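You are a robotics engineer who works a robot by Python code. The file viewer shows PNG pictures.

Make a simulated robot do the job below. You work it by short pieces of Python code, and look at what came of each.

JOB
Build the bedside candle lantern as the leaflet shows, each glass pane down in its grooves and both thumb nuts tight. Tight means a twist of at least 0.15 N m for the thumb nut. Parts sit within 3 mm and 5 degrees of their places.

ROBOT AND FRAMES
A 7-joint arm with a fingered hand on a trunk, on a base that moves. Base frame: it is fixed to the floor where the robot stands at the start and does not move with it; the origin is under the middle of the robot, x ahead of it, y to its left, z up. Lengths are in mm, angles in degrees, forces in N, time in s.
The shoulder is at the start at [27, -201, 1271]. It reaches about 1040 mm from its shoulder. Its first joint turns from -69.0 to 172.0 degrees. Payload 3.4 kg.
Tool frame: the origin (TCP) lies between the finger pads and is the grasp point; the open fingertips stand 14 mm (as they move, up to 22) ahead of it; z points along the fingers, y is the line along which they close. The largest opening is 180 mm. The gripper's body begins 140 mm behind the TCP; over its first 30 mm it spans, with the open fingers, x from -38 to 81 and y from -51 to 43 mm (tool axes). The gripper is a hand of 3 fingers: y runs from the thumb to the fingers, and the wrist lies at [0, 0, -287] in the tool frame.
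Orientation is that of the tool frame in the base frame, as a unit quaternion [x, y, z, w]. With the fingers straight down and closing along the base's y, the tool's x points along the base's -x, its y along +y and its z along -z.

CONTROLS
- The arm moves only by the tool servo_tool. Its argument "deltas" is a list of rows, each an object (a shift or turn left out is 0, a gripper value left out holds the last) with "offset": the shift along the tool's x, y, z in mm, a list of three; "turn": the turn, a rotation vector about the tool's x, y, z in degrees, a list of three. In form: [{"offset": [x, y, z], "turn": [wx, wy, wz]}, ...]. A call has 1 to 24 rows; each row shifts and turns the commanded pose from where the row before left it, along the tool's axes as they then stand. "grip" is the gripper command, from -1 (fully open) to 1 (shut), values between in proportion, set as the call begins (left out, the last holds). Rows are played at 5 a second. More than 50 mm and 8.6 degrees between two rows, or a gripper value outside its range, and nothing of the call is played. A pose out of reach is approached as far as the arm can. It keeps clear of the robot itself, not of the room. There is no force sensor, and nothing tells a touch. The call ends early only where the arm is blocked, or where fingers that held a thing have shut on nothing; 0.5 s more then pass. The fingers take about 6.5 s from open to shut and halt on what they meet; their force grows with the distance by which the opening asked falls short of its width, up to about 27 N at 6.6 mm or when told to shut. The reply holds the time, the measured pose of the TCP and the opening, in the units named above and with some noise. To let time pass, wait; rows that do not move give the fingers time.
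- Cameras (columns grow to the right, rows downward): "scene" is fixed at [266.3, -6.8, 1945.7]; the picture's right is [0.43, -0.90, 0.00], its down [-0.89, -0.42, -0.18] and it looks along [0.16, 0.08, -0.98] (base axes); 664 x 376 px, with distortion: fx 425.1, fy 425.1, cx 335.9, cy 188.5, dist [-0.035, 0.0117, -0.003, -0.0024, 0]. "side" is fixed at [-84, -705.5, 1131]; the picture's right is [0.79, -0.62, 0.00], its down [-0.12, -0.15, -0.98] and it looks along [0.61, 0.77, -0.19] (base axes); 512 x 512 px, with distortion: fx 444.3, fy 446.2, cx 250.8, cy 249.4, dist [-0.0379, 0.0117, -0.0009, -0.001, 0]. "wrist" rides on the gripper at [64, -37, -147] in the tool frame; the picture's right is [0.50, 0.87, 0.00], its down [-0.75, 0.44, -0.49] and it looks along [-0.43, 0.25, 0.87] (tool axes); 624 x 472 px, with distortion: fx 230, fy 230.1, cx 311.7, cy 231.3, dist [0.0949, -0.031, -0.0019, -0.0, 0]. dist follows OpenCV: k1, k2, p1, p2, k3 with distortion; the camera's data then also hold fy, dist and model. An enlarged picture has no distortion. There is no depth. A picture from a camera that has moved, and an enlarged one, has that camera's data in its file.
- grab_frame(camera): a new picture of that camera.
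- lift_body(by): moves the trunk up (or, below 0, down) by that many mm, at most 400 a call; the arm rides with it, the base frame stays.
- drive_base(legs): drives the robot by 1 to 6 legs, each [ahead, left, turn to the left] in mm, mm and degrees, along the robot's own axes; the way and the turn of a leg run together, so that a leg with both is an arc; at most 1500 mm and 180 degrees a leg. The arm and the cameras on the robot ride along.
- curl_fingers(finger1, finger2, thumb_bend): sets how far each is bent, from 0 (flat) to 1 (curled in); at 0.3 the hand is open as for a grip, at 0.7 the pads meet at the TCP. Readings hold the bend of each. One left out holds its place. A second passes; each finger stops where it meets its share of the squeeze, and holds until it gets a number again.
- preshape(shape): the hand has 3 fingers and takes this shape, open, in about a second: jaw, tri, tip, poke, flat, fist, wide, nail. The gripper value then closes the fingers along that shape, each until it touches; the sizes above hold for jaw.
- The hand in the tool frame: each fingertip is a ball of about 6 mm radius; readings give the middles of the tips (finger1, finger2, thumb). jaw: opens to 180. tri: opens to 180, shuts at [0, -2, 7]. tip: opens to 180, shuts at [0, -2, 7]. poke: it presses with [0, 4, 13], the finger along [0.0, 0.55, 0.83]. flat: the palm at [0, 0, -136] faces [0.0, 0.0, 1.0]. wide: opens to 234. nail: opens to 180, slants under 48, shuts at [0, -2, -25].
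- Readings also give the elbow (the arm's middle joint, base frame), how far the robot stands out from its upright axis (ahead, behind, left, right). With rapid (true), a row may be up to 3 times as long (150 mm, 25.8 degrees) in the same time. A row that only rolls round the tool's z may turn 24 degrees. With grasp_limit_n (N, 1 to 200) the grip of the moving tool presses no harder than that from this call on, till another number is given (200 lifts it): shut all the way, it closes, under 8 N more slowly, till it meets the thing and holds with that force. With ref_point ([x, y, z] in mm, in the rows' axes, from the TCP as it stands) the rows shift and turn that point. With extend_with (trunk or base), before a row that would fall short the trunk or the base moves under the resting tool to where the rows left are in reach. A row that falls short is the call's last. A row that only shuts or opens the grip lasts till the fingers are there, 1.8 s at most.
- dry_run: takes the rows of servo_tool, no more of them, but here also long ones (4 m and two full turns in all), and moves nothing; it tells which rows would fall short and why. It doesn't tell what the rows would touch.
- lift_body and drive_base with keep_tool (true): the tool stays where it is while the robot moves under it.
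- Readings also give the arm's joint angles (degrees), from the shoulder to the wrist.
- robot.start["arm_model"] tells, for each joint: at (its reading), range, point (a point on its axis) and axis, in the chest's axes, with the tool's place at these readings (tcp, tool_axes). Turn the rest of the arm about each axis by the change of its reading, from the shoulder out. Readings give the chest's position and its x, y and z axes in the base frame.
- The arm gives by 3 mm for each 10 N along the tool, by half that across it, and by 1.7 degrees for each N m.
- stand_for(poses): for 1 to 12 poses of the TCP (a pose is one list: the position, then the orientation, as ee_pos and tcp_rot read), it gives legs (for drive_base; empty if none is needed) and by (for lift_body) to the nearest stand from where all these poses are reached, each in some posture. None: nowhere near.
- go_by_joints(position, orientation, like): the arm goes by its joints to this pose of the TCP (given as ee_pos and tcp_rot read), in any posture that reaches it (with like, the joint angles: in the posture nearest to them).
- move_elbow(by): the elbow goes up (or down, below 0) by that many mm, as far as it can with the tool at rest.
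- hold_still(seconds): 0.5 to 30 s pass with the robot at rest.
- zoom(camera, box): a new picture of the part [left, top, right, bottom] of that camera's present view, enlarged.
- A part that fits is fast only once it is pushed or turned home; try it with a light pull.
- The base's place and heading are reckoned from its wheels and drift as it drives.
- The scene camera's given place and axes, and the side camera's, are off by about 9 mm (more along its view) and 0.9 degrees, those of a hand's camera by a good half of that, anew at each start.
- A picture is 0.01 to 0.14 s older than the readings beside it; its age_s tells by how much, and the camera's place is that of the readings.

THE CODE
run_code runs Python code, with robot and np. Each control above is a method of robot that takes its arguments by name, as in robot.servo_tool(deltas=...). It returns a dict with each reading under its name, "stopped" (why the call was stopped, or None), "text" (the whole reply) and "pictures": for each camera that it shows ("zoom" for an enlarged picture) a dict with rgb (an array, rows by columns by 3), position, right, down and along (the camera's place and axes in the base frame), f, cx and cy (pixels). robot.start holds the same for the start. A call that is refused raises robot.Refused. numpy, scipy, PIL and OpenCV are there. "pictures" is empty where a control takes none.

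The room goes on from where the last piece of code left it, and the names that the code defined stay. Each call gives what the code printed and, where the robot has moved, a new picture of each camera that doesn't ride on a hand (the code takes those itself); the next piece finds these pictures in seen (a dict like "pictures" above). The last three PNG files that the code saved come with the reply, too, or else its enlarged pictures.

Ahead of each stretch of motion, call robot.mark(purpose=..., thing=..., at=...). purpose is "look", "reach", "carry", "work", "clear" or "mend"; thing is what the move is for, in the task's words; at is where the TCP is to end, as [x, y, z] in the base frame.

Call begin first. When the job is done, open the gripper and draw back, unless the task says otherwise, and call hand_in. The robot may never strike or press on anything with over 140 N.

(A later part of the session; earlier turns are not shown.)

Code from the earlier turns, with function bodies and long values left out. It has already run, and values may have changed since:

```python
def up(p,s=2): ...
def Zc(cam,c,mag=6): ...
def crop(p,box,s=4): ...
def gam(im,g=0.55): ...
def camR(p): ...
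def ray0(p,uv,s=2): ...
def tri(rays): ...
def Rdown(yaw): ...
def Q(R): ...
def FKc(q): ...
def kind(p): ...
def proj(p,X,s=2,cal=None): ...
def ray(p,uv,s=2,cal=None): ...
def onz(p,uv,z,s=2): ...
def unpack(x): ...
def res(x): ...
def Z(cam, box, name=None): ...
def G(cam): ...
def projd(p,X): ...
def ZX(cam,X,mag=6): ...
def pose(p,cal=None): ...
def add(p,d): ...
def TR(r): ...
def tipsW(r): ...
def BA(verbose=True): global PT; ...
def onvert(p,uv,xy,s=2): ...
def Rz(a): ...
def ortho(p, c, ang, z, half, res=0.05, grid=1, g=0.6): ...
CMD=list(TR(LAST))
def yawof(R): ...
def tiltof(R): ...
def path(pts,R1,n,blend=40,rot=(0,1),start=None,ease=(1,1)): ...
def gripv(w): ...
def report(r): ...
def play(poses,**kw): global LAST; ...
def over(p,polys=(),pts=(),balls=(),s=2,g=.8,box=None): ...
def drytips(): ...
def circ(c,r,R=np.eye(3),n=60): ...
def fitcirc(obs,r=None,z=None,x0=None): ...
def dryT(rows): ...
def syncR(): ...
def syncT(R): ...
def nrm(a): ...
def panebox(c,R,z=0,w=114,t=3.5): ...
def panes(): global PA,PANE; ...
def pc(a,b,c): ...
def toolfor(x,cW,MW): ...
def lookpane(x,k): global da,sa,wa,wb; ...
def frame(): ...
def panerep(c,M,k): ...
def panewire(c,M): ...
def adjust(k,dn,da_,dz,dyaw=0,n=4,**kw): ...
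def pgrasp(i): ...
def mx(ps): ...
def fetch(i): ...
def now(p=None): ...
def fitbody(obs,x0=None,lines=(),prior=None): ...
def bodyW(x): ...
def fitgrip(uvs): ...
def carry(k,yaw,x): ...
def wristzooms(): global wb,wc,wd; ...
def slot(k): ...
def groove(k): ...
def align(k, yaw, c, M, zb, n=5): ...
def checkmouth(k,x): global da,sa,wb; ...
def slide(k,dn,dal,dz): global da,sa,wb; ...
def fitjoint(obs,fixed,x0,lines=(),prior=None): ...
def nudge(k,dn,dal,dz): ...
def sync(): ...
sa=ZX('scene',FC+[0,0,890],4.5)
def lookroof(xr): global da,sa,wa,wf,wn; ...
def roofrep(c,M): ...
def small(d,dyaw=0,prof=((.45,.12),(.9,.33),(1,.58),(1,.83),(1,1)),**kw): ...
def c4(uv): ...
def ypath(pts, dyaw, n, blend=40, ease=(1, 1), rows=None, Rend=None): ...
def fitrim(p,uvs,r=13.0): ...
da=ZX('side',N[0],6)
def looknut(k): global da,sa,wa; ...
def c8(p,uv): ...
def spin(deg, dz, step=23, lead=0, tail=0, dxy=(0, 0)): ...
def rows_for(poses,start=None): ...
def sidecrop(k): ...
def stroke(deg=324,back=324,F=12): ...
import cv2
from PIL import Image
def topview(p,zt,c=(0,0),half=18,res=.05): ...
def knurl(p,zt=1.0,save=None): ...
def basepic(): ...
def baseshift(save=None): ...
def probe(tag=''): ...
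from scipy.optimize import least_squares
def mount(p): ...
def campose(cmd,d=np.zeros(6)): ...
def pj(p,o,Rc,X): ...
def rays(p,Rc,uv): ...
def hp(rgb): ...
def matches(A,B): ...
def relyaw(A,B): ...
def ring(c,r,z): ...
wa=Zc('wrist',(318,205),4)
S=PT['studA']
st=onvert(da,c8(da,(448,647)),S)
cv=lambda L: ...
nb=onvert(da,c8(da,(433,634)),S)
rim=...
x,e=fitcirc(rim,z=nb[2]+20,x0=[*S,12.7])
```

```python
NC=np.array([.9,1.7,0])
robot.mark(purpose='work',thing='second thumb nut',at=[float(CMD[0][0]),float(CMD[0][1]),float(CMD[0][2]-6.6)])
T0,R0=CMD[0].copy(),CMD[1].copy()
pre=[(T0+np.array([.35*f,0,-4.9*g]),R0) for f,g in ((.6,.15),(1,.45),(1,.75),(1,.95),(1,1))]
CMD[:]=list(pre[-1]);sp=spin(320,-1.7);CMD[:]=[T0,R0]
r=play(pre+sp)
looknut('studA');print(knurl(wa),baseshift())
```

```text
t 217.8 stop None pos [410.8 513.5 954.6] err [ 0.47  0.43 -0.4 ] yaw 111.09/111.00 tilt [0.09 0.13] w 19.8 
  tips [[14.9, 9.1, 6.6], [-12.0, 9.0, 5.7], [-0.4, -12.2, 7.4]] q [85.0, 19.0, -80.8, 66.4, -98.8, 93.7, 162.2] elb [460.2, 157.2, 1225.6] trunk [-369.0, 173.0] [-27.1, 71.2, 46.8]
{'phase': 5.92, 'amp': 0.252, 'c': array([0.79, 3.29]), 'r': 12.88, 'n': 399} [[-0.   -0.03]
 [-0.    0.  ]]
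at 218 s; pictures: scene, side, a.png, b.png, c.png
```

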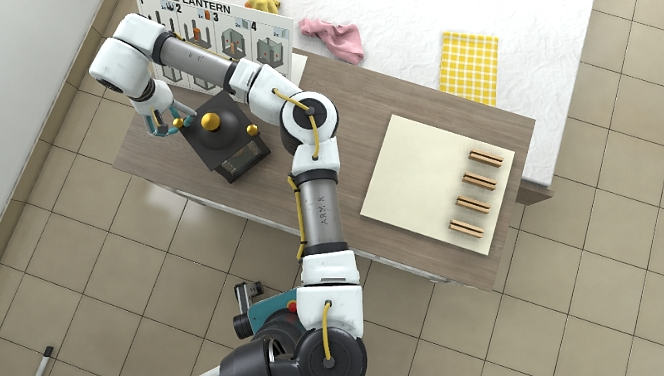

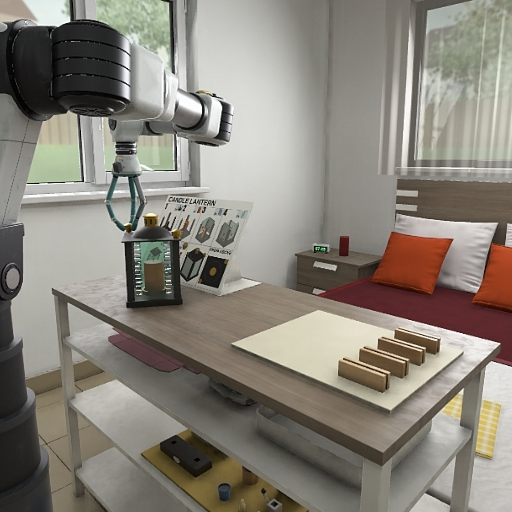

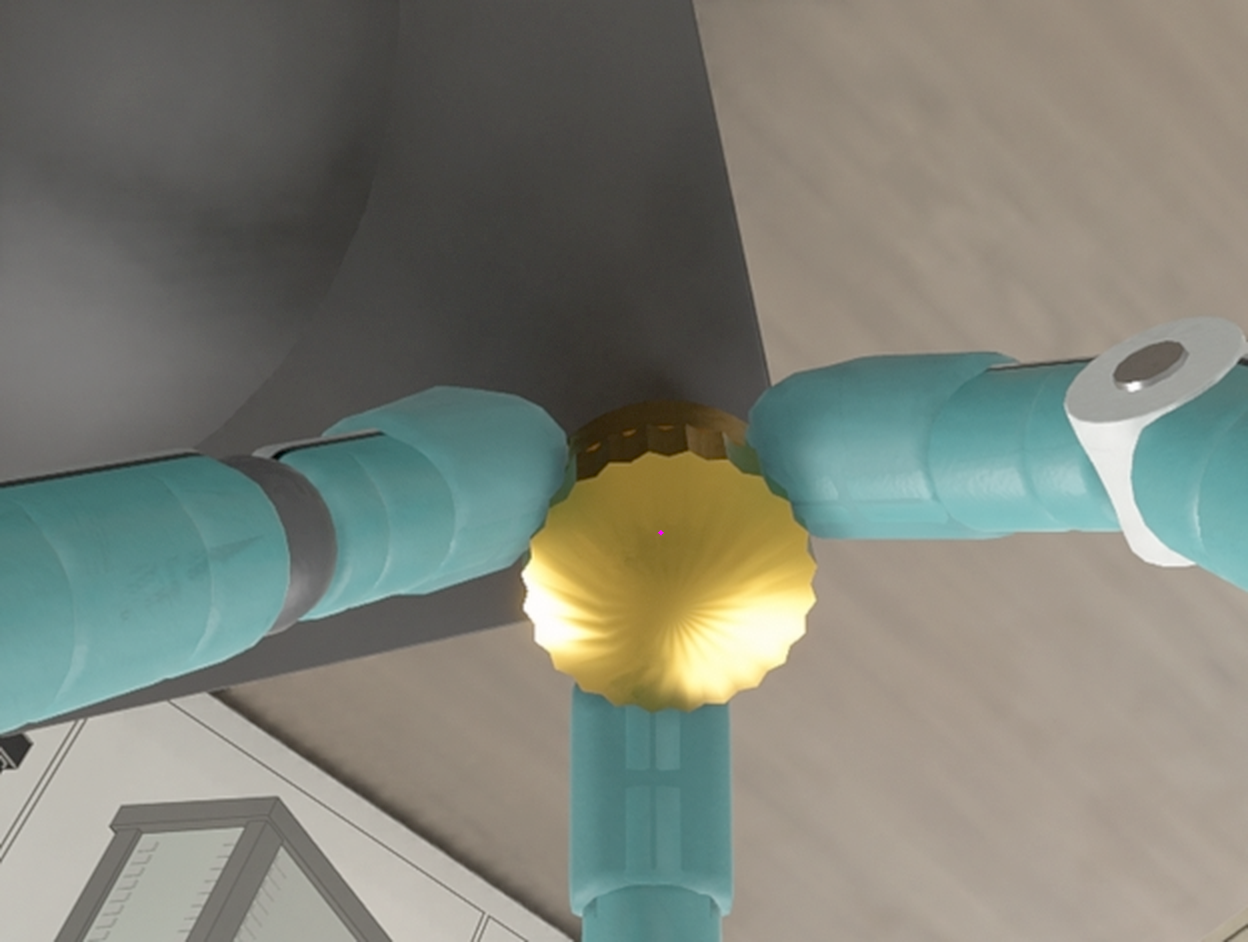

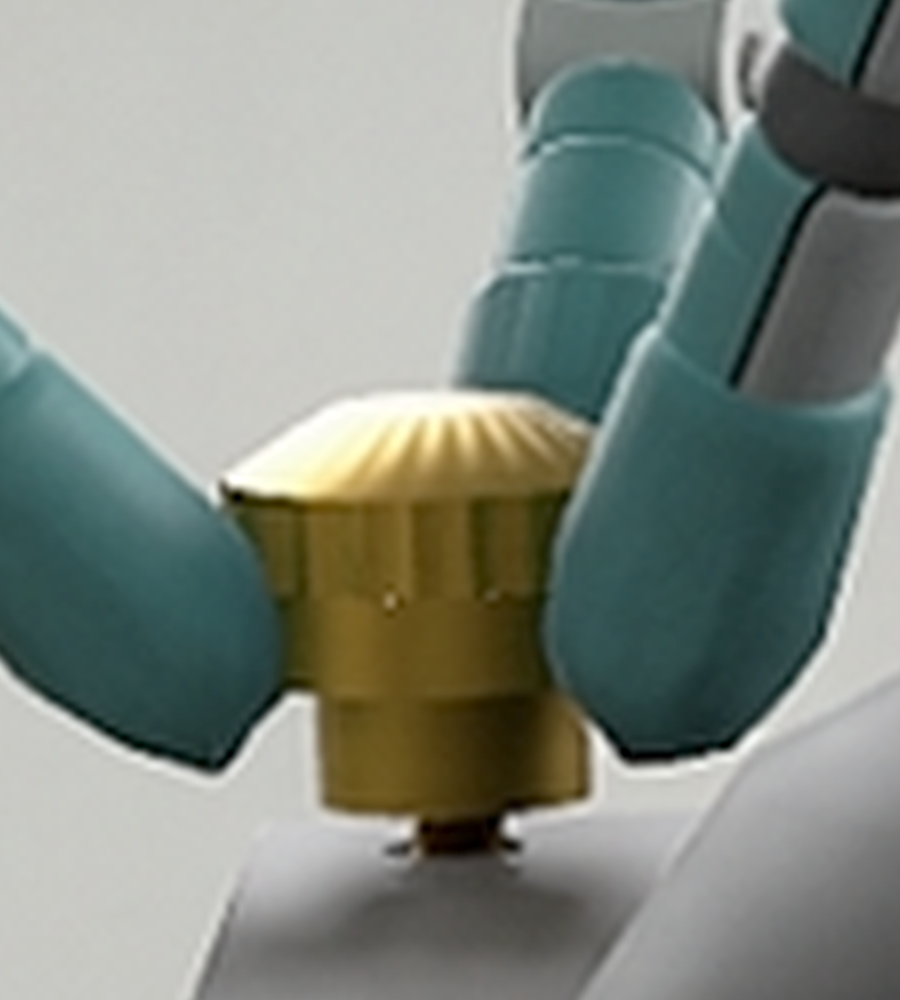

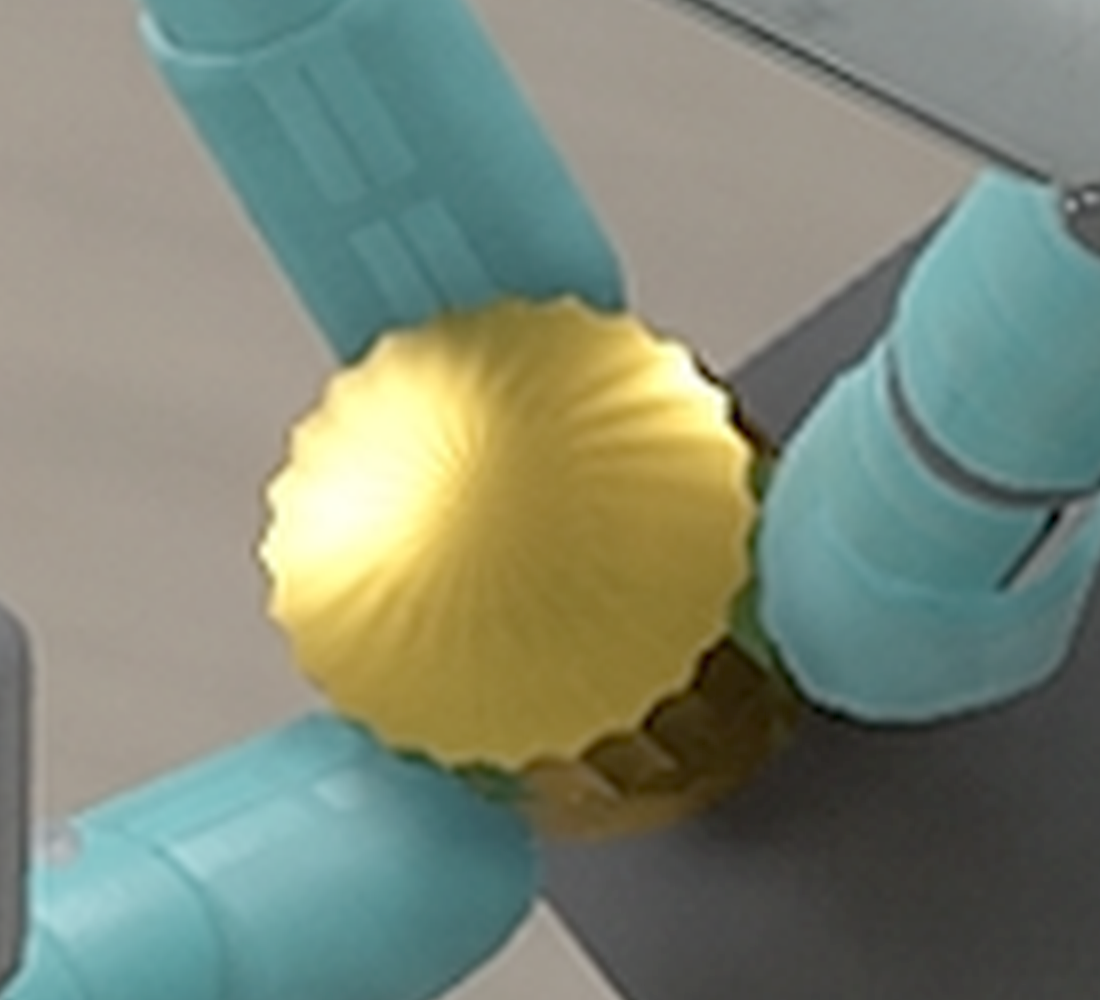

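```python
NC=np.array([.9,1.0,0]);dxy=np.array([408.0,515.0])-(CMD[0]+CMD[1]@NC)[:2];print(dxy)
def crop():
    p=ZX('side',S,6);u=proj(p,S,8).astype(int);return np.array(over(p,g=.8,s=8,box=(u[0]-200,u[1]-300,u[0]+200,u[1]+300)))
ims=[crop()]
for i in range(3):
    r=play(spin(-323,1.2 if i==0 else 0,lead=3,dxy=dxy if i==0 else (0,0)),grip=gripv(36));assert not r['stopped']
    k=knurl(Zc('wrist',(318,205),4));print(k);assert np.linalg.norm(k['c']-[.6,1.4])<2.5
    r=play(spin(323,-.9,lead=5),grip=1,grasp_limit_n=12);assert not r['stopped']
    ims.append(crop());b=baseshift();print(knurl(Zc('wrist',(318,205),4)),b.ravel());assert np.abs(b).max()<.5
    if i==1:
        # go on only if the nut has come down as the pitch says
        a0=cv2.cvtColor(ims[0],cv2.COLOR_RGB2GRAY)[20:130,120:230];m=cv2.matchTemplate(cv2.cvtColor(ims[-1],cv2.COLOR_RGB2GRAY),a0,cv2.TM_CCOEFF_NORMED);dv=cv2.minMaxLoc(m)[3][1]-20;print('came down',dv/16.4)
        if not 1.4<dv/16.4<2.1: break
looknut('studA');Image.fromarray(np.hstack(ims)).save('c.png')
```

```text
[-1.13  1.32]
t 223.1 stop None pos [408.3 513.7 955.5] err [-0.29 -0.09 -0.7 ] yaw 73.90/74.00 tilt [-0.1   0.13] w 38.2 
  tips [[21.4, 11.8, 6.5], [-21.2, 13.2, 7.0], [-0.6, -24.3, 6.8]] q [88.7, 18.9, -87.4, 66.1, -93.3, 90.4, -160.1] elb [457.0, 160.0, 1246.0] trunk [-369.0, 173.0] [-27.1, 71.2, 46.8]
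{'phase': 13.97, 'amp': 0.257, 'c': array([-0.08,  1.62]), 'r': 12.72, 'n': 399}
t 229.5 stop None pos [408.6 514.1 954.3] err [-0.6  -0.29 -1.  ] yaw 111.09/111.00 tilt [-0.15  0.2 ] w 21.9 
  tips [[14.5, 8.2, 7.4], [-13.5, 7.2, 6.5], [-0.4, -14.7, 5.6]] q [84.7, 18.7, -80.3, 66.3, -99.2, 94.0, 162.3] elb [458.5, 158.4, 1222.7] trunk [-369.0, 173.0] [-27.1, 71.2, 46.8]
{'phase': 11.54, 'amp': 0.244, 'c': array([-0.69,  1.74]), 'r': 12.84, 'n': 399} [-0.   -0.02 -0.    0.01]
t 235.6 stop None pos [409.2 513.4 954.2] err [ 0.61 -0.39 -1.1 ] yaw 74.13/74.00 tilt [0. 0.] w 36.8 
  tips [[21.3, 11.7, 6.7], [-21.6, 11.7, 7.4], [0.0, -23.1, 7.6]] q [88.5, 18.9, -87.3, 66.1, -93.5, 90.3, -160.3] elb [458.3, 159.6, 1245.1] trunk [-369.0, 173.0] [-27.1, 71.2, 46.8]
{'phase': 4.51, 'amp': 0.239, 'c': array([-0.34,  1.74]), 'r': 12.79, 'n': 399}
t 241.5 stop None pos [409.8 514.  953.2] err [ 0.6  -0.39 -1.2 ] yaw 110.62/111.00 tilt [0.09 0.13] w 22.1 
  tips [[14.4, 9.2, 6.9], [-12.8, 7.3, 6.0], [-0.5, -14.3, 5.4]] q [84.9, 18.7, -80.9, 66.2, -98.9, 93.7, 162.9] elb [459.0, 159.3, 1227.0] trunk [-369.0, 173.0] [-27.1, 71.1, 46.8]
{'phase': 14.85, 'amp': 0.254, 'c': array([0.14, 2.33]), 'r': 12.87, 'n': 399} [-0.01 -0.02 -0.    0.01]
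came down 1.707317073170732
t 246.8 stop None pos [407.3 513.5 952.9] err [-1.29 -0.29 -1.5 ] yaw 73.79/74.00 tilt [-0.11  0.02] w 36.4 
  tips [[21.2, 11.6, 7.0], [-20.4, 12.2, 7.0], [-0.4, -24.5, 7.6]] q [88.5, 19.0, -87.6, 66.2, -93.4, 90.1, -159.9] elb [461.1, 159.8, 1244.6] trunk [-369.0, 173.0] [-27.1, 71.2, 46.8]
{'phase': 8.03, 'amp': 0.253, 'c': array([-0.71,  2.32]), 'r': 12.86, 'n': 399}
t 252.5 stop None pos [408.3 514.  950.6] err [-0.9  -0.39 -2.9 ] yaw 111.09/111.00 tilt [-0.23 -0.04] w 20.7 
  tips [[15.2, 8.0, 7.1], [-13.0, 8.3, 7.0], [0.3, -12.8, 5.9]] q [84.4, 18.6, -80.2, 66.1, -99.4, 94.0, 162.2] elb [457.1, 161.0, 1223.0] trunk [-369.0, 173.0] [-27.1, 71.1, 46.8]
{'phase': 14.34, 'amp': 0.252, 'c': array([-0.37,  2.96]), 'r': 12.91, 'n': 399} [-0.01 -0.02 -0.    0.01]
at 253 s; pictures: scene, side, a.png, b.png, c.png
```

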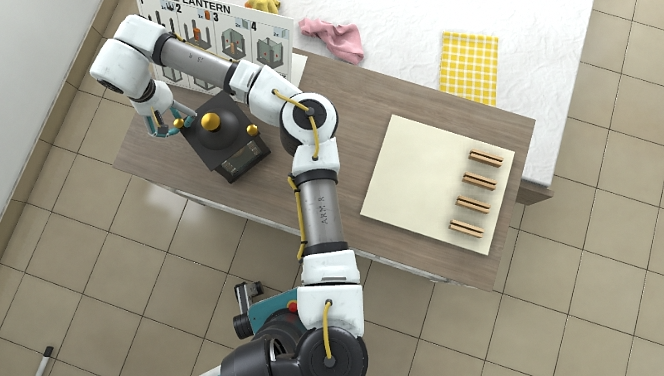

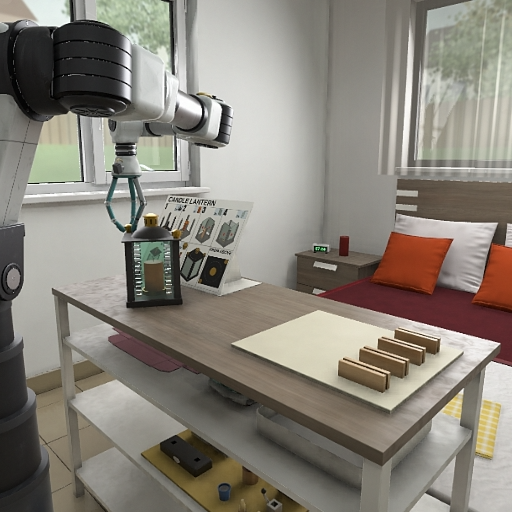

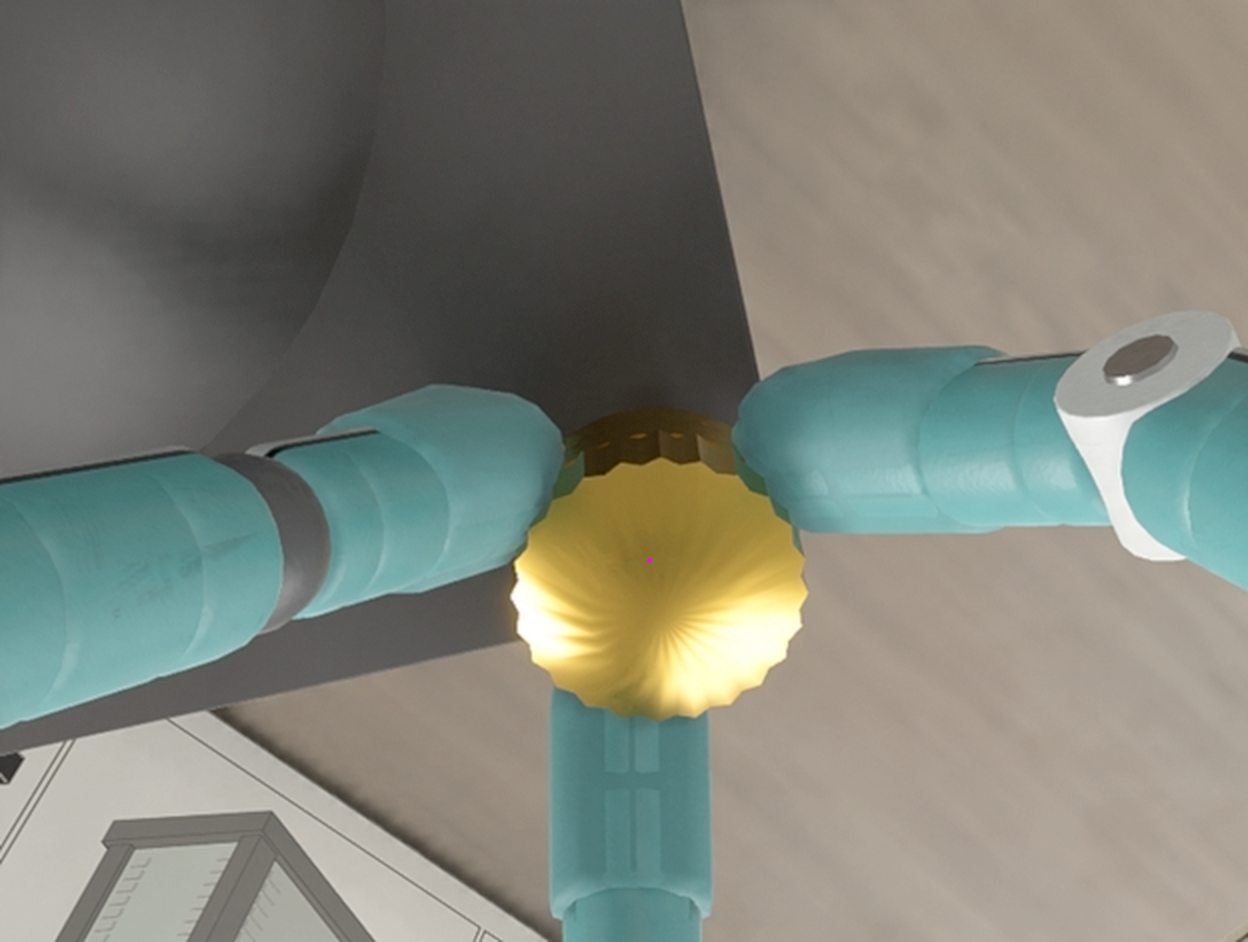

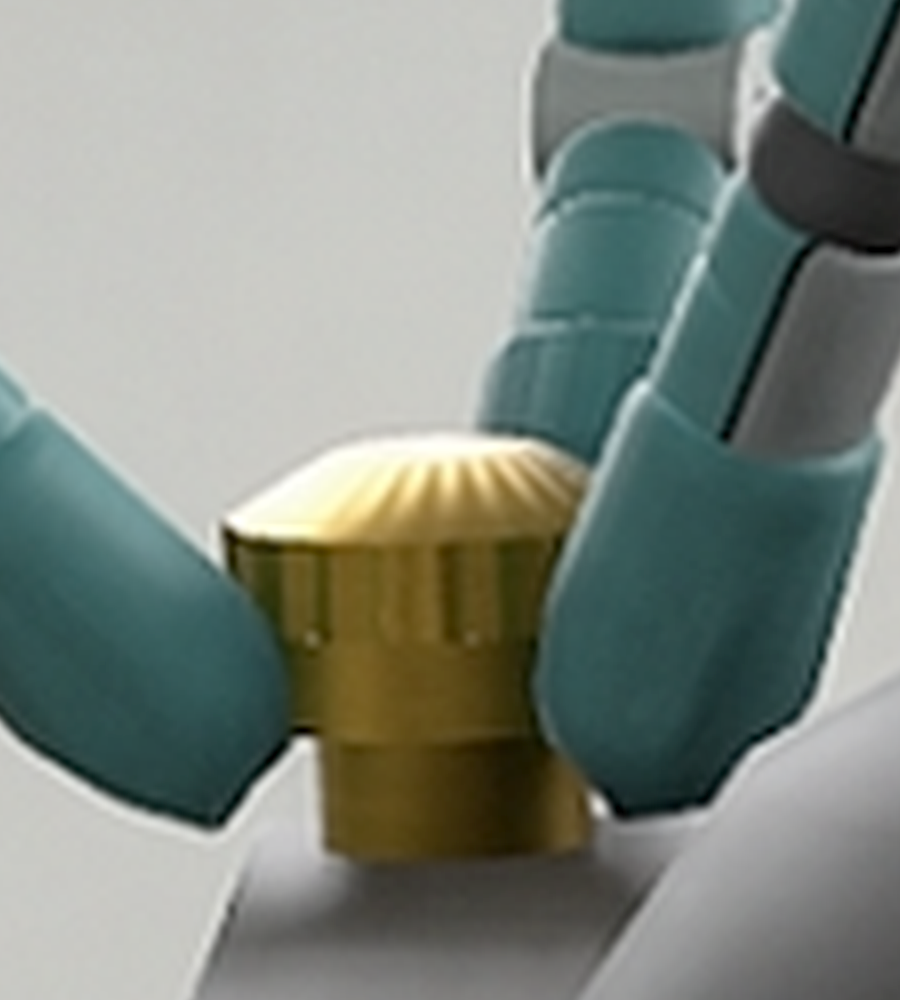

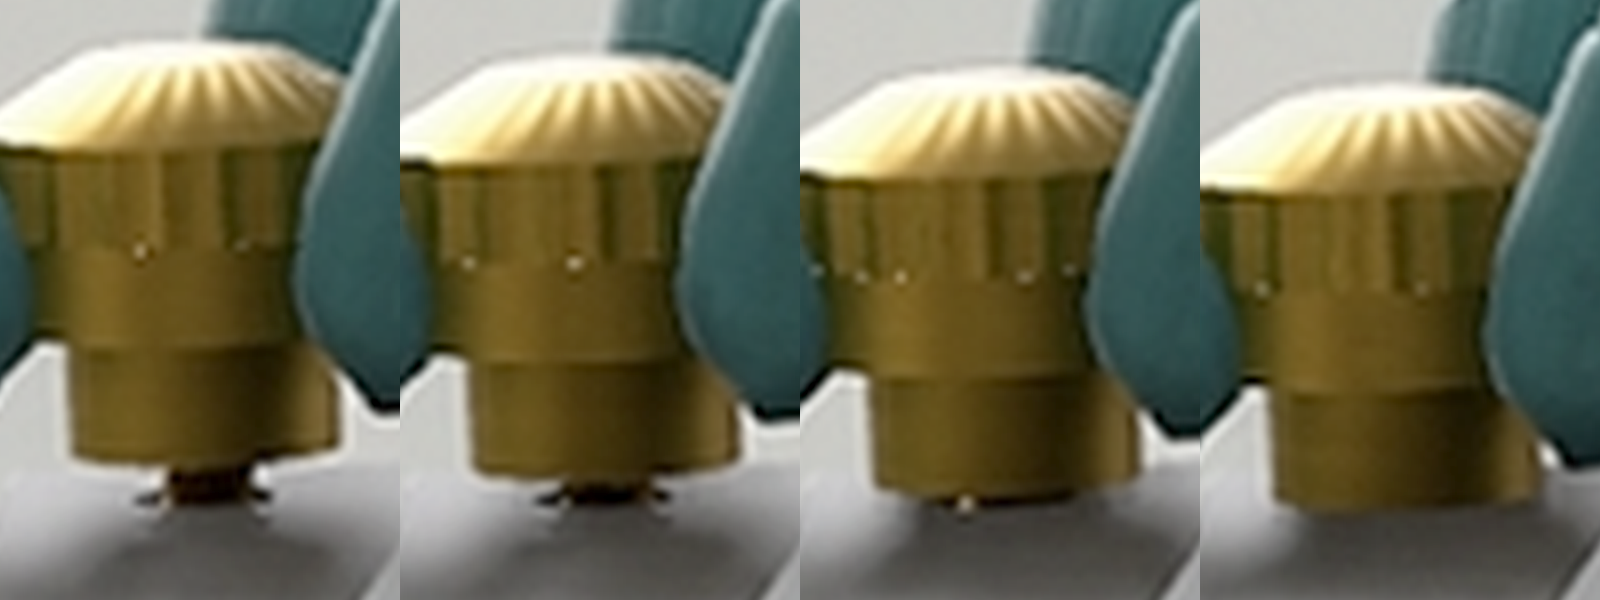

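```python
LOG=[]
r=play(spin(-315,1.5,lead=3),grip=gripv(36));assert not r['stopped']
ph0,lag0,bs=probe('open')
T0,R0=CMD[0].copy(),CMD[1].copy();c=T0+R0@NC
ang=np.cumsum([0]*5+[11,22,22,22,22,22,20,17,14,12,10,6]);tot=int(ang[-1])
r=play([(c-R0@Rz(a)@NC+[0,0,-min(a,170)/360],R0@Rz(a)) for a in ang],grip=1,grasp_limit_n=20);assert not r['stopped']
ph,lag,bs=probe(str(tot));print('lagged',(ph0-ph+2)%15-2);ph0=ph;d=0
while tot<305 and bs<.3 and lag<.7 and not (d>10 and lag>.35):
    r=play(spin(12.5,0));tot+=12.5
    ph,lag,bs=probe(str(tot));d=(ph0-ph+1.3)%15-1.3;ph0=ph;print('nut lagged',round(d,2))
    if r['stopped']: break
looknut('studA')
Image.fromarray(np.hstack([topview(l['p'],1,half=24,res=.1)[0] for l in LOG[-3:]])).save('c.png')
```

```text
t 257.6 stop None pos [407.  512.7 952.8] err [-1.42 -1.02 -2.2 ] yaw 65.99/66.00 tilt [-0.14 -0.09] w 36.8 
  tips [[21.3, 11.5, 6.7], [-21.0, 12.5, 7.3], [-0.2, -25.0, 6.7]] q [88.3, 19.0, -87.3, 66.2, -93.6, 90.3, -152.1] elb [459.7, 158.1, 1244.6] trunk [-369.0, 173.0] [-27.1, 71.2, 46.8]
   >> open {'phase': 14.17, 'amp': 0.253, 'c': array([0.28, 2.16]), 'r': 12.76, 'n': 399} lag -0.17 lantern [-0.01 -0.01  0.    0.01]
t 262.5 stop None pos [408.  518.5 951. ] err [-0.05  2.16 -3.53] yaw 225.69/226.00 tilt [ 0. -0.] w 20.7 
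  tips [[15.1, 7.7, 6.7], [-11.8, 7.1, 6.3], [0.3, -12.5, 5.7]] q [86.2, 18.3, -83.4, 65.5, -96.9, 92.4, 47.6] elb [457.4, 161.5, 1233.0] trunk [-369.0, 173.0] [-27.1, 71.2, 46.8]
   >> 200 {'phase': 6.36, 'amp': 0.244, 'c': array([0.54, 2.74]), 'r': 12.91, 'n': 398} lag -0.18 lantern [-0.   -0.   -0.01  0.03]
lagged 7.809999999999999
t 263.5 stop None pos [408.1 517.6 951. ] err [-0.24  1.3  -3.53] yaw 213.54/213.50 tilt [-0.26  0.01] w 20.7 
  tips [[15.1, 7.7, 6.7], [-11.6, 7.7, 7.0], [0.3, -12.5, 5.7]] q [86.0, 18.5, -83.0, 65.5, -97.0, 92.5, 59.7] elb [458.5, 160.7, 1231.2] trunk [-369.0, 173.0] [-27.2, 71.2, 46.8]
   >> 212.5 {'phase': 5.91, 'amp': 0.241, 'c': array([0.4, 2.9]), 'r': 12.89, 'n': 399} lag 0.04 lantern [-0.01  0.01 -0.    0.03]
nut lagged 0.45
t 264.5 stop None pos [408.6 517.6 951. ] err [-0.01  1.4  -3.53] yaw 200.94/201.00 tilt [-0.35  0.1 ] w 20.7 
  tips [[15.1, 7.7, 6.7], [-11.8, 8.2, 6.6], [0.3, -12.5, 5.7]] q [85.8, 18.7, -82.6, 65.8, -97.3, 92.5, 72.4] elb [456.4, 163.5, 1227.3] trunk [-369.0, 173.0] [-27.1, 71.2, 46.8]
   >> 225.0 {'phase': 3.34, 'amp': 0.23, 'c': array([0.5 , 2.97]), 'r': 12.89, 'n': 399} lag -0.20 lantern [-0.    0.01  0.    0.02]
nut lagged 2.57
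t 265.6 stop None pos [409.4 518.  951.1] err [ 0.54  1.96 -3.43] yaw 188.76/188.50 tilt [-0.16 -0.01] w 20.9 
  tips [[15.1, 7.7, 6.7], [-11.6, 8.9, 5.4], [0.3, -12.5, 5.7]] q [85.6, 18.7, -82.3, 65.7, -97.6, 92.7, 84.5] elb [457.2, 160.3, 1228.2] trunk [-369.0, 173.0] [-27.1, 71.2, 46.8]
   >> 237.5 {'phase': 1.05, 'amp': 0.241, 'c': array([0.42, 3.2 ]), 'r': 12.86, 'n': 399} lag 0.16 lantern [0.   0.01 0.   0.03]
nut lagged 2.29
t 266.7 stop None pos [409.9 517.7 951.1] err [ 0.84  1.87 -3.43] yaw 176.19/176.00 tilt [-0.07  0.25] w 20.9 
  tips [[16.6, 8.3, 6.7], [-10.5, 8.9, 5.6], [0.3, -12.5, 5.7]] q [86.1, 18.7, -83.2, 65.8, -97.0, 92.1, 97.3] elb [459.0, 161.8, 1231.0] trunk [-369.0, 173.0] [-27.1, 71.2, 46.8]
   >> 250.0 {'phase': 13.08, 'amp': 0.243, 'c': array([0.62, 3.3 ]), 'r': 12.87, 'n': 399} lag 0.14 lantern [0.   0.02 0.   0.03]
nut lagged 2.97
t 267.8 stop None pos [409.5 514.1 951.6] err [ 0.29 -1.48 -2.93] yaw 163.58/163.50 tilt [ 0.07 -0.09] w 20.9 
  tips [[13.9, 5.9, 5.3], [-12.8, 9.8, 6.9], [0.3, -12.5, 5.7]] q [85.9, 18.6, -83.0, 65.8, -97.4, 92.6, 109.8] elb [457.6, 161.9, 1230.5] trunk [-369.0, 173.0] [-27.1, 71.1, 46.8]
   >> 262.5 {'phase': 4.36, 'amp': 0.245, 'c': array([-1.83,  3.85]), 'r': 12.9, 'n': 399} lag -0.04 lantern [0.   0.02 0.01 0.03]
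nut lagged 8.72
t 268.9 stop None pos [409.1 513.6 951.5] err [-0.21 -1.7  -3.03] yaw 151.34/151.00 tilt [-0.14 -0.22] w 20.5 
  tips [[13.9, 5.1, 5.8], [-11.4, 11.1, 6.8], [-0.2, -12.2, 5.8]] q [85.7, 18.5, -82.7, 65.6, -97.5, 92.9, 122.0] elb [456.0, 163.4, 1228.9] trunk [-369.0, 173.0] [-27.2, 71.2, 46.8]
   >> 275.0 {'phase': 7.15, 'amp': 0.257, 'c': array([-2.03,  3.73]), 'r': 12.89, 'n': 399} lag 0.23 lantern [-0.01  0.01 -0.    0.02]
nut lagged 12.21
t 270.0 stop None pos [409.3 513.4 951.9] err [-0.05 -1.61 -2.63] yaw 138.77/138.50 tilt [-0.01 -0.26] w 20.0 
  tips [[14.2, 2.9, 5.5], [-11.4, 11.1, 6.8], [-0.2, -13.2, 6.4]] q [85.5, 18.5, -82.4, 65.8, -97.8, 93.1, 134.5] elb [456.1, 162.9, 1228.8] trunk [-369.0, 173.0] [-27.2, 71.2, 46.8]
   >> 287.5 {'phase': 0.73, 'amp': 0.24, 'c': array([-2.57,  3.09]), 'r': 12.88, 'n': 399} lag 0.46 lantern [-0.01  0.01 -0.    0.02]
nut lagged 6.42
t 271.1 stop None pos [409.8 513.5 951.8] err [ 0.48 -1.22 -2.73] yaw 126.62/126.00 tilt [-0.22 -0.07] w 19.7 
  tips [[14.6, 0.6, 6.5], [-10.9, 13.3, 6.3], [-0.2, -13.2, 6.4]] q [85.2, 18.8, -81.9, 66.1, -98.0, 93.0, 146.7] elb [459.1, 160.8, 1224.8] trunk [-369.0, 173.0] [-27.2, 71.2, 46.8]
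   >> 300.0 {'phase': 6.51, 'amp': 0.243, 'c': array([-1.73,  3.49]), 'r': 12.94, 'n': 399} lag 0.73 lantern [-0.02  0.01  0.    0.03]
nut lagged 9.22
at 271 s; pictures: scene, side, a.png, b.png, c.png
```

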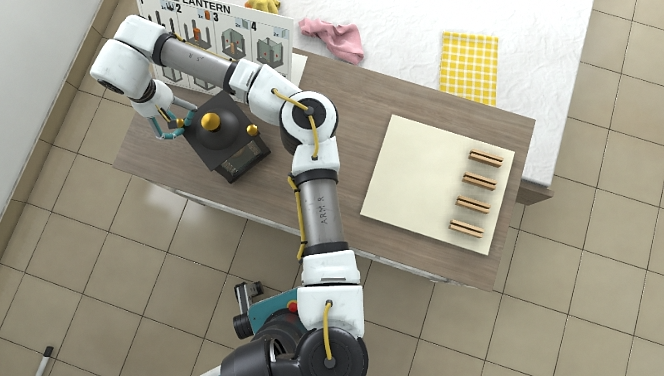

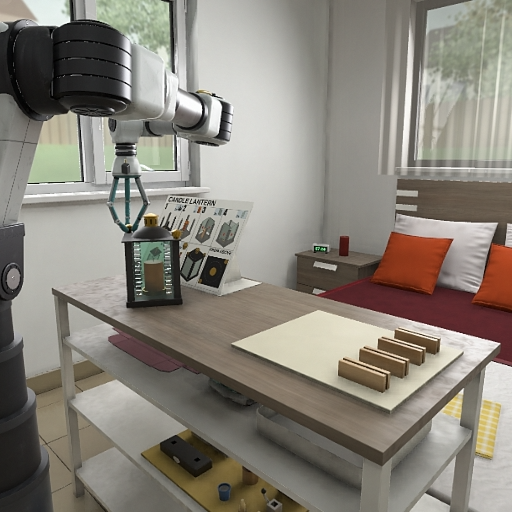

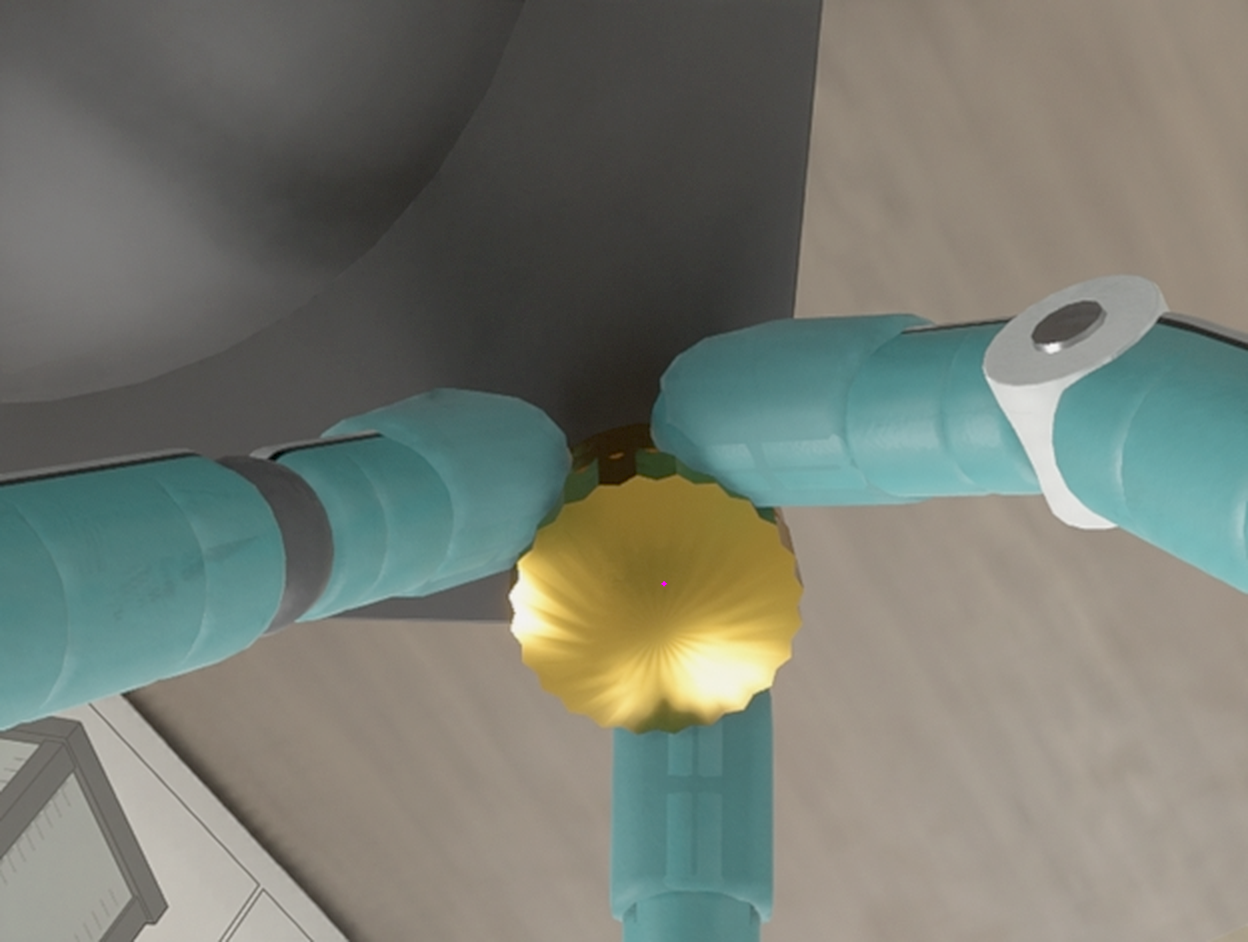

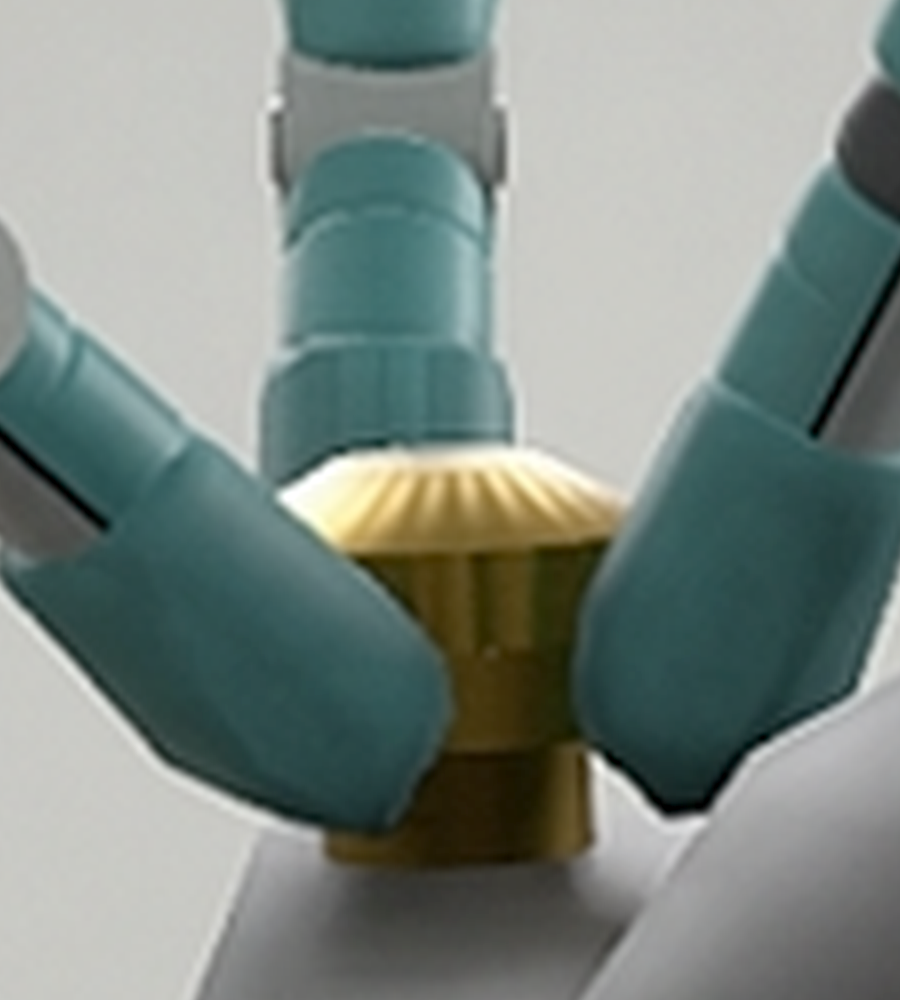

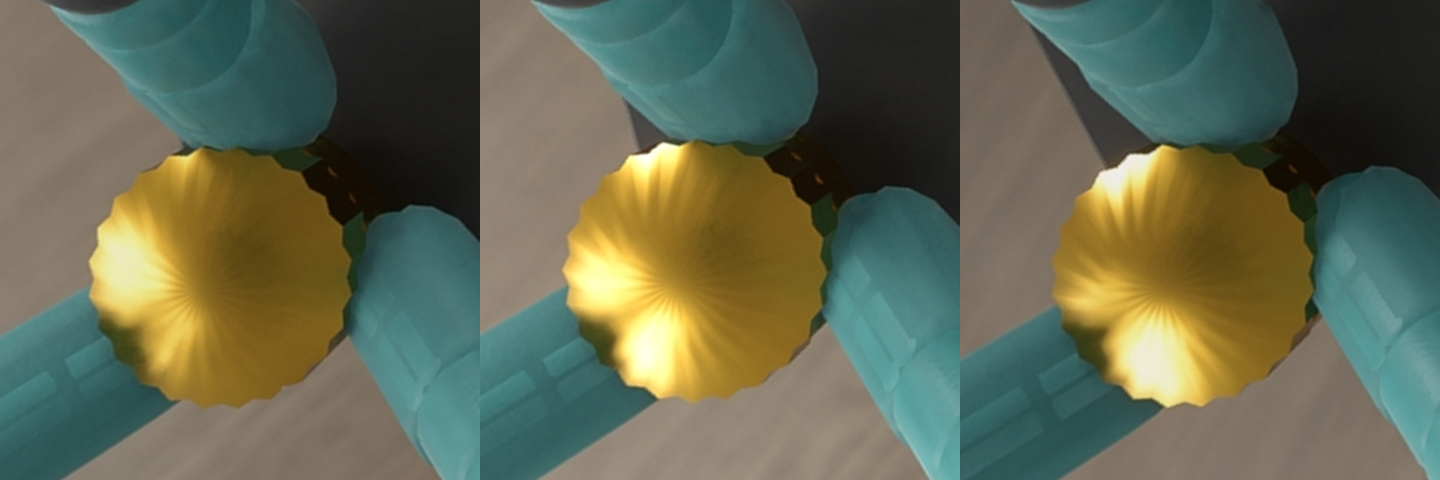

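```python
robot.mark(purpose='clear',thing='second thumb nut',at=[float(v) for v in CMD[0]])
r=play([tuple(CMD)],grip=gripv(44))
ph,lag,bs=probe('released');print('nut phase change',ph-ph0)
M=matches(LOG[-2],LOG[-1]);pa,pb=LOG[-2]['full'],LOG[-1]['full'];oa,Ra=campose(CMD);d_=rays(pa,Ra,M[:,:2]);X=oa+d_*np.clip((750.4-oa[2])/np.minimum(d_[:,2:],-.1),0,900)
s=least_squares(lambda d:np.r_[(pj(pb,*campose(CMD,d),X)-M[:,2:4]).ravel()/.3,d[:3]/2,d[3:]/1],np.zeros(6),loss='soft_l1');print('spring back',s.x.round(2),len(M))
looknut('studA');sync()
END=np.array([430.,300,1100])
ps=ypath([CMD[0]+[0,0,125],END],20,14,blend=55,rows=(3,13));print(mx(ps))
for T,R in ps: print(T.round(1),round(yawof(R),1))
print(robot.dry_run(deltas=rows_for(ps))['text'])
```

```text
t 272.6 stop None pos [409.3 514.8 952.5] err [-0.02  0.08 -2.03] yaw 126.11/126.00 tilt [-0.29  0.15] w 43.3 
  tips [[24.8, 14.1, 7.4], [-24.8, 14.0, 7.4], [0.2, -27.8, 8.1]] q [85.3, 18.7, -81.8, 65.9, -98.0, 93.0, 147.1] elb [456.9, 157.3, 1225.8] trunk [-369.0, 173.0] [-27.1, 71.2, 46.8]
   >> released {'phase': 4.98, 'amp': 0.243, 'c': array([0.54, 1.8 ]), 'r': 12.77, 'n': 396} lag 0.00 lantern [-0.01 -0.   -0.01  0.  ]
nut phase change -1.5299999999999994
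spring back [ 0.27 -0.5   1.03  0.39 -0.12 -0.25] 202
sync [-0.57 -0.28 -1.78] 0.01 [ 0.03 -0.02]
(np.float64(30.7), np.float64(2.2))
[408.8 514.4 956.2] 126.0
[408.8 514.4 969.7] 126.0
[408.8 514.4 992.9] 126.0
[ 408.8  514.4 1022.2] 127.0
[ 409.3  509.1 1052.2] 129.3
[ 411.3  489.1 1074.7] 131.5
[ 414.1  460.  1083.4] 133.8
[ 417.2  429.6 1086.6] 136.0
[ 420.2  399.2 1089.7] 138.3
[ 423.2  368.8 1092.9] 140.5
[ 426.1  339.7 1095.9] 142.8
[ 428.3  316.8 1098.3] 145.0
[ 429.7  303.4 1099.6] 146.0
[ 430.  300. 1100.] 146.0
every row is in reach
fingertips at the last pose, as now bent (base frame): [[404.0, 287.0, 1093.0], [432.0, 328.0, 1093.0], [453.0, 284.0, 1092.0]]
at 273 s; pictures: scene, side, a.png, b.png, c.png
```

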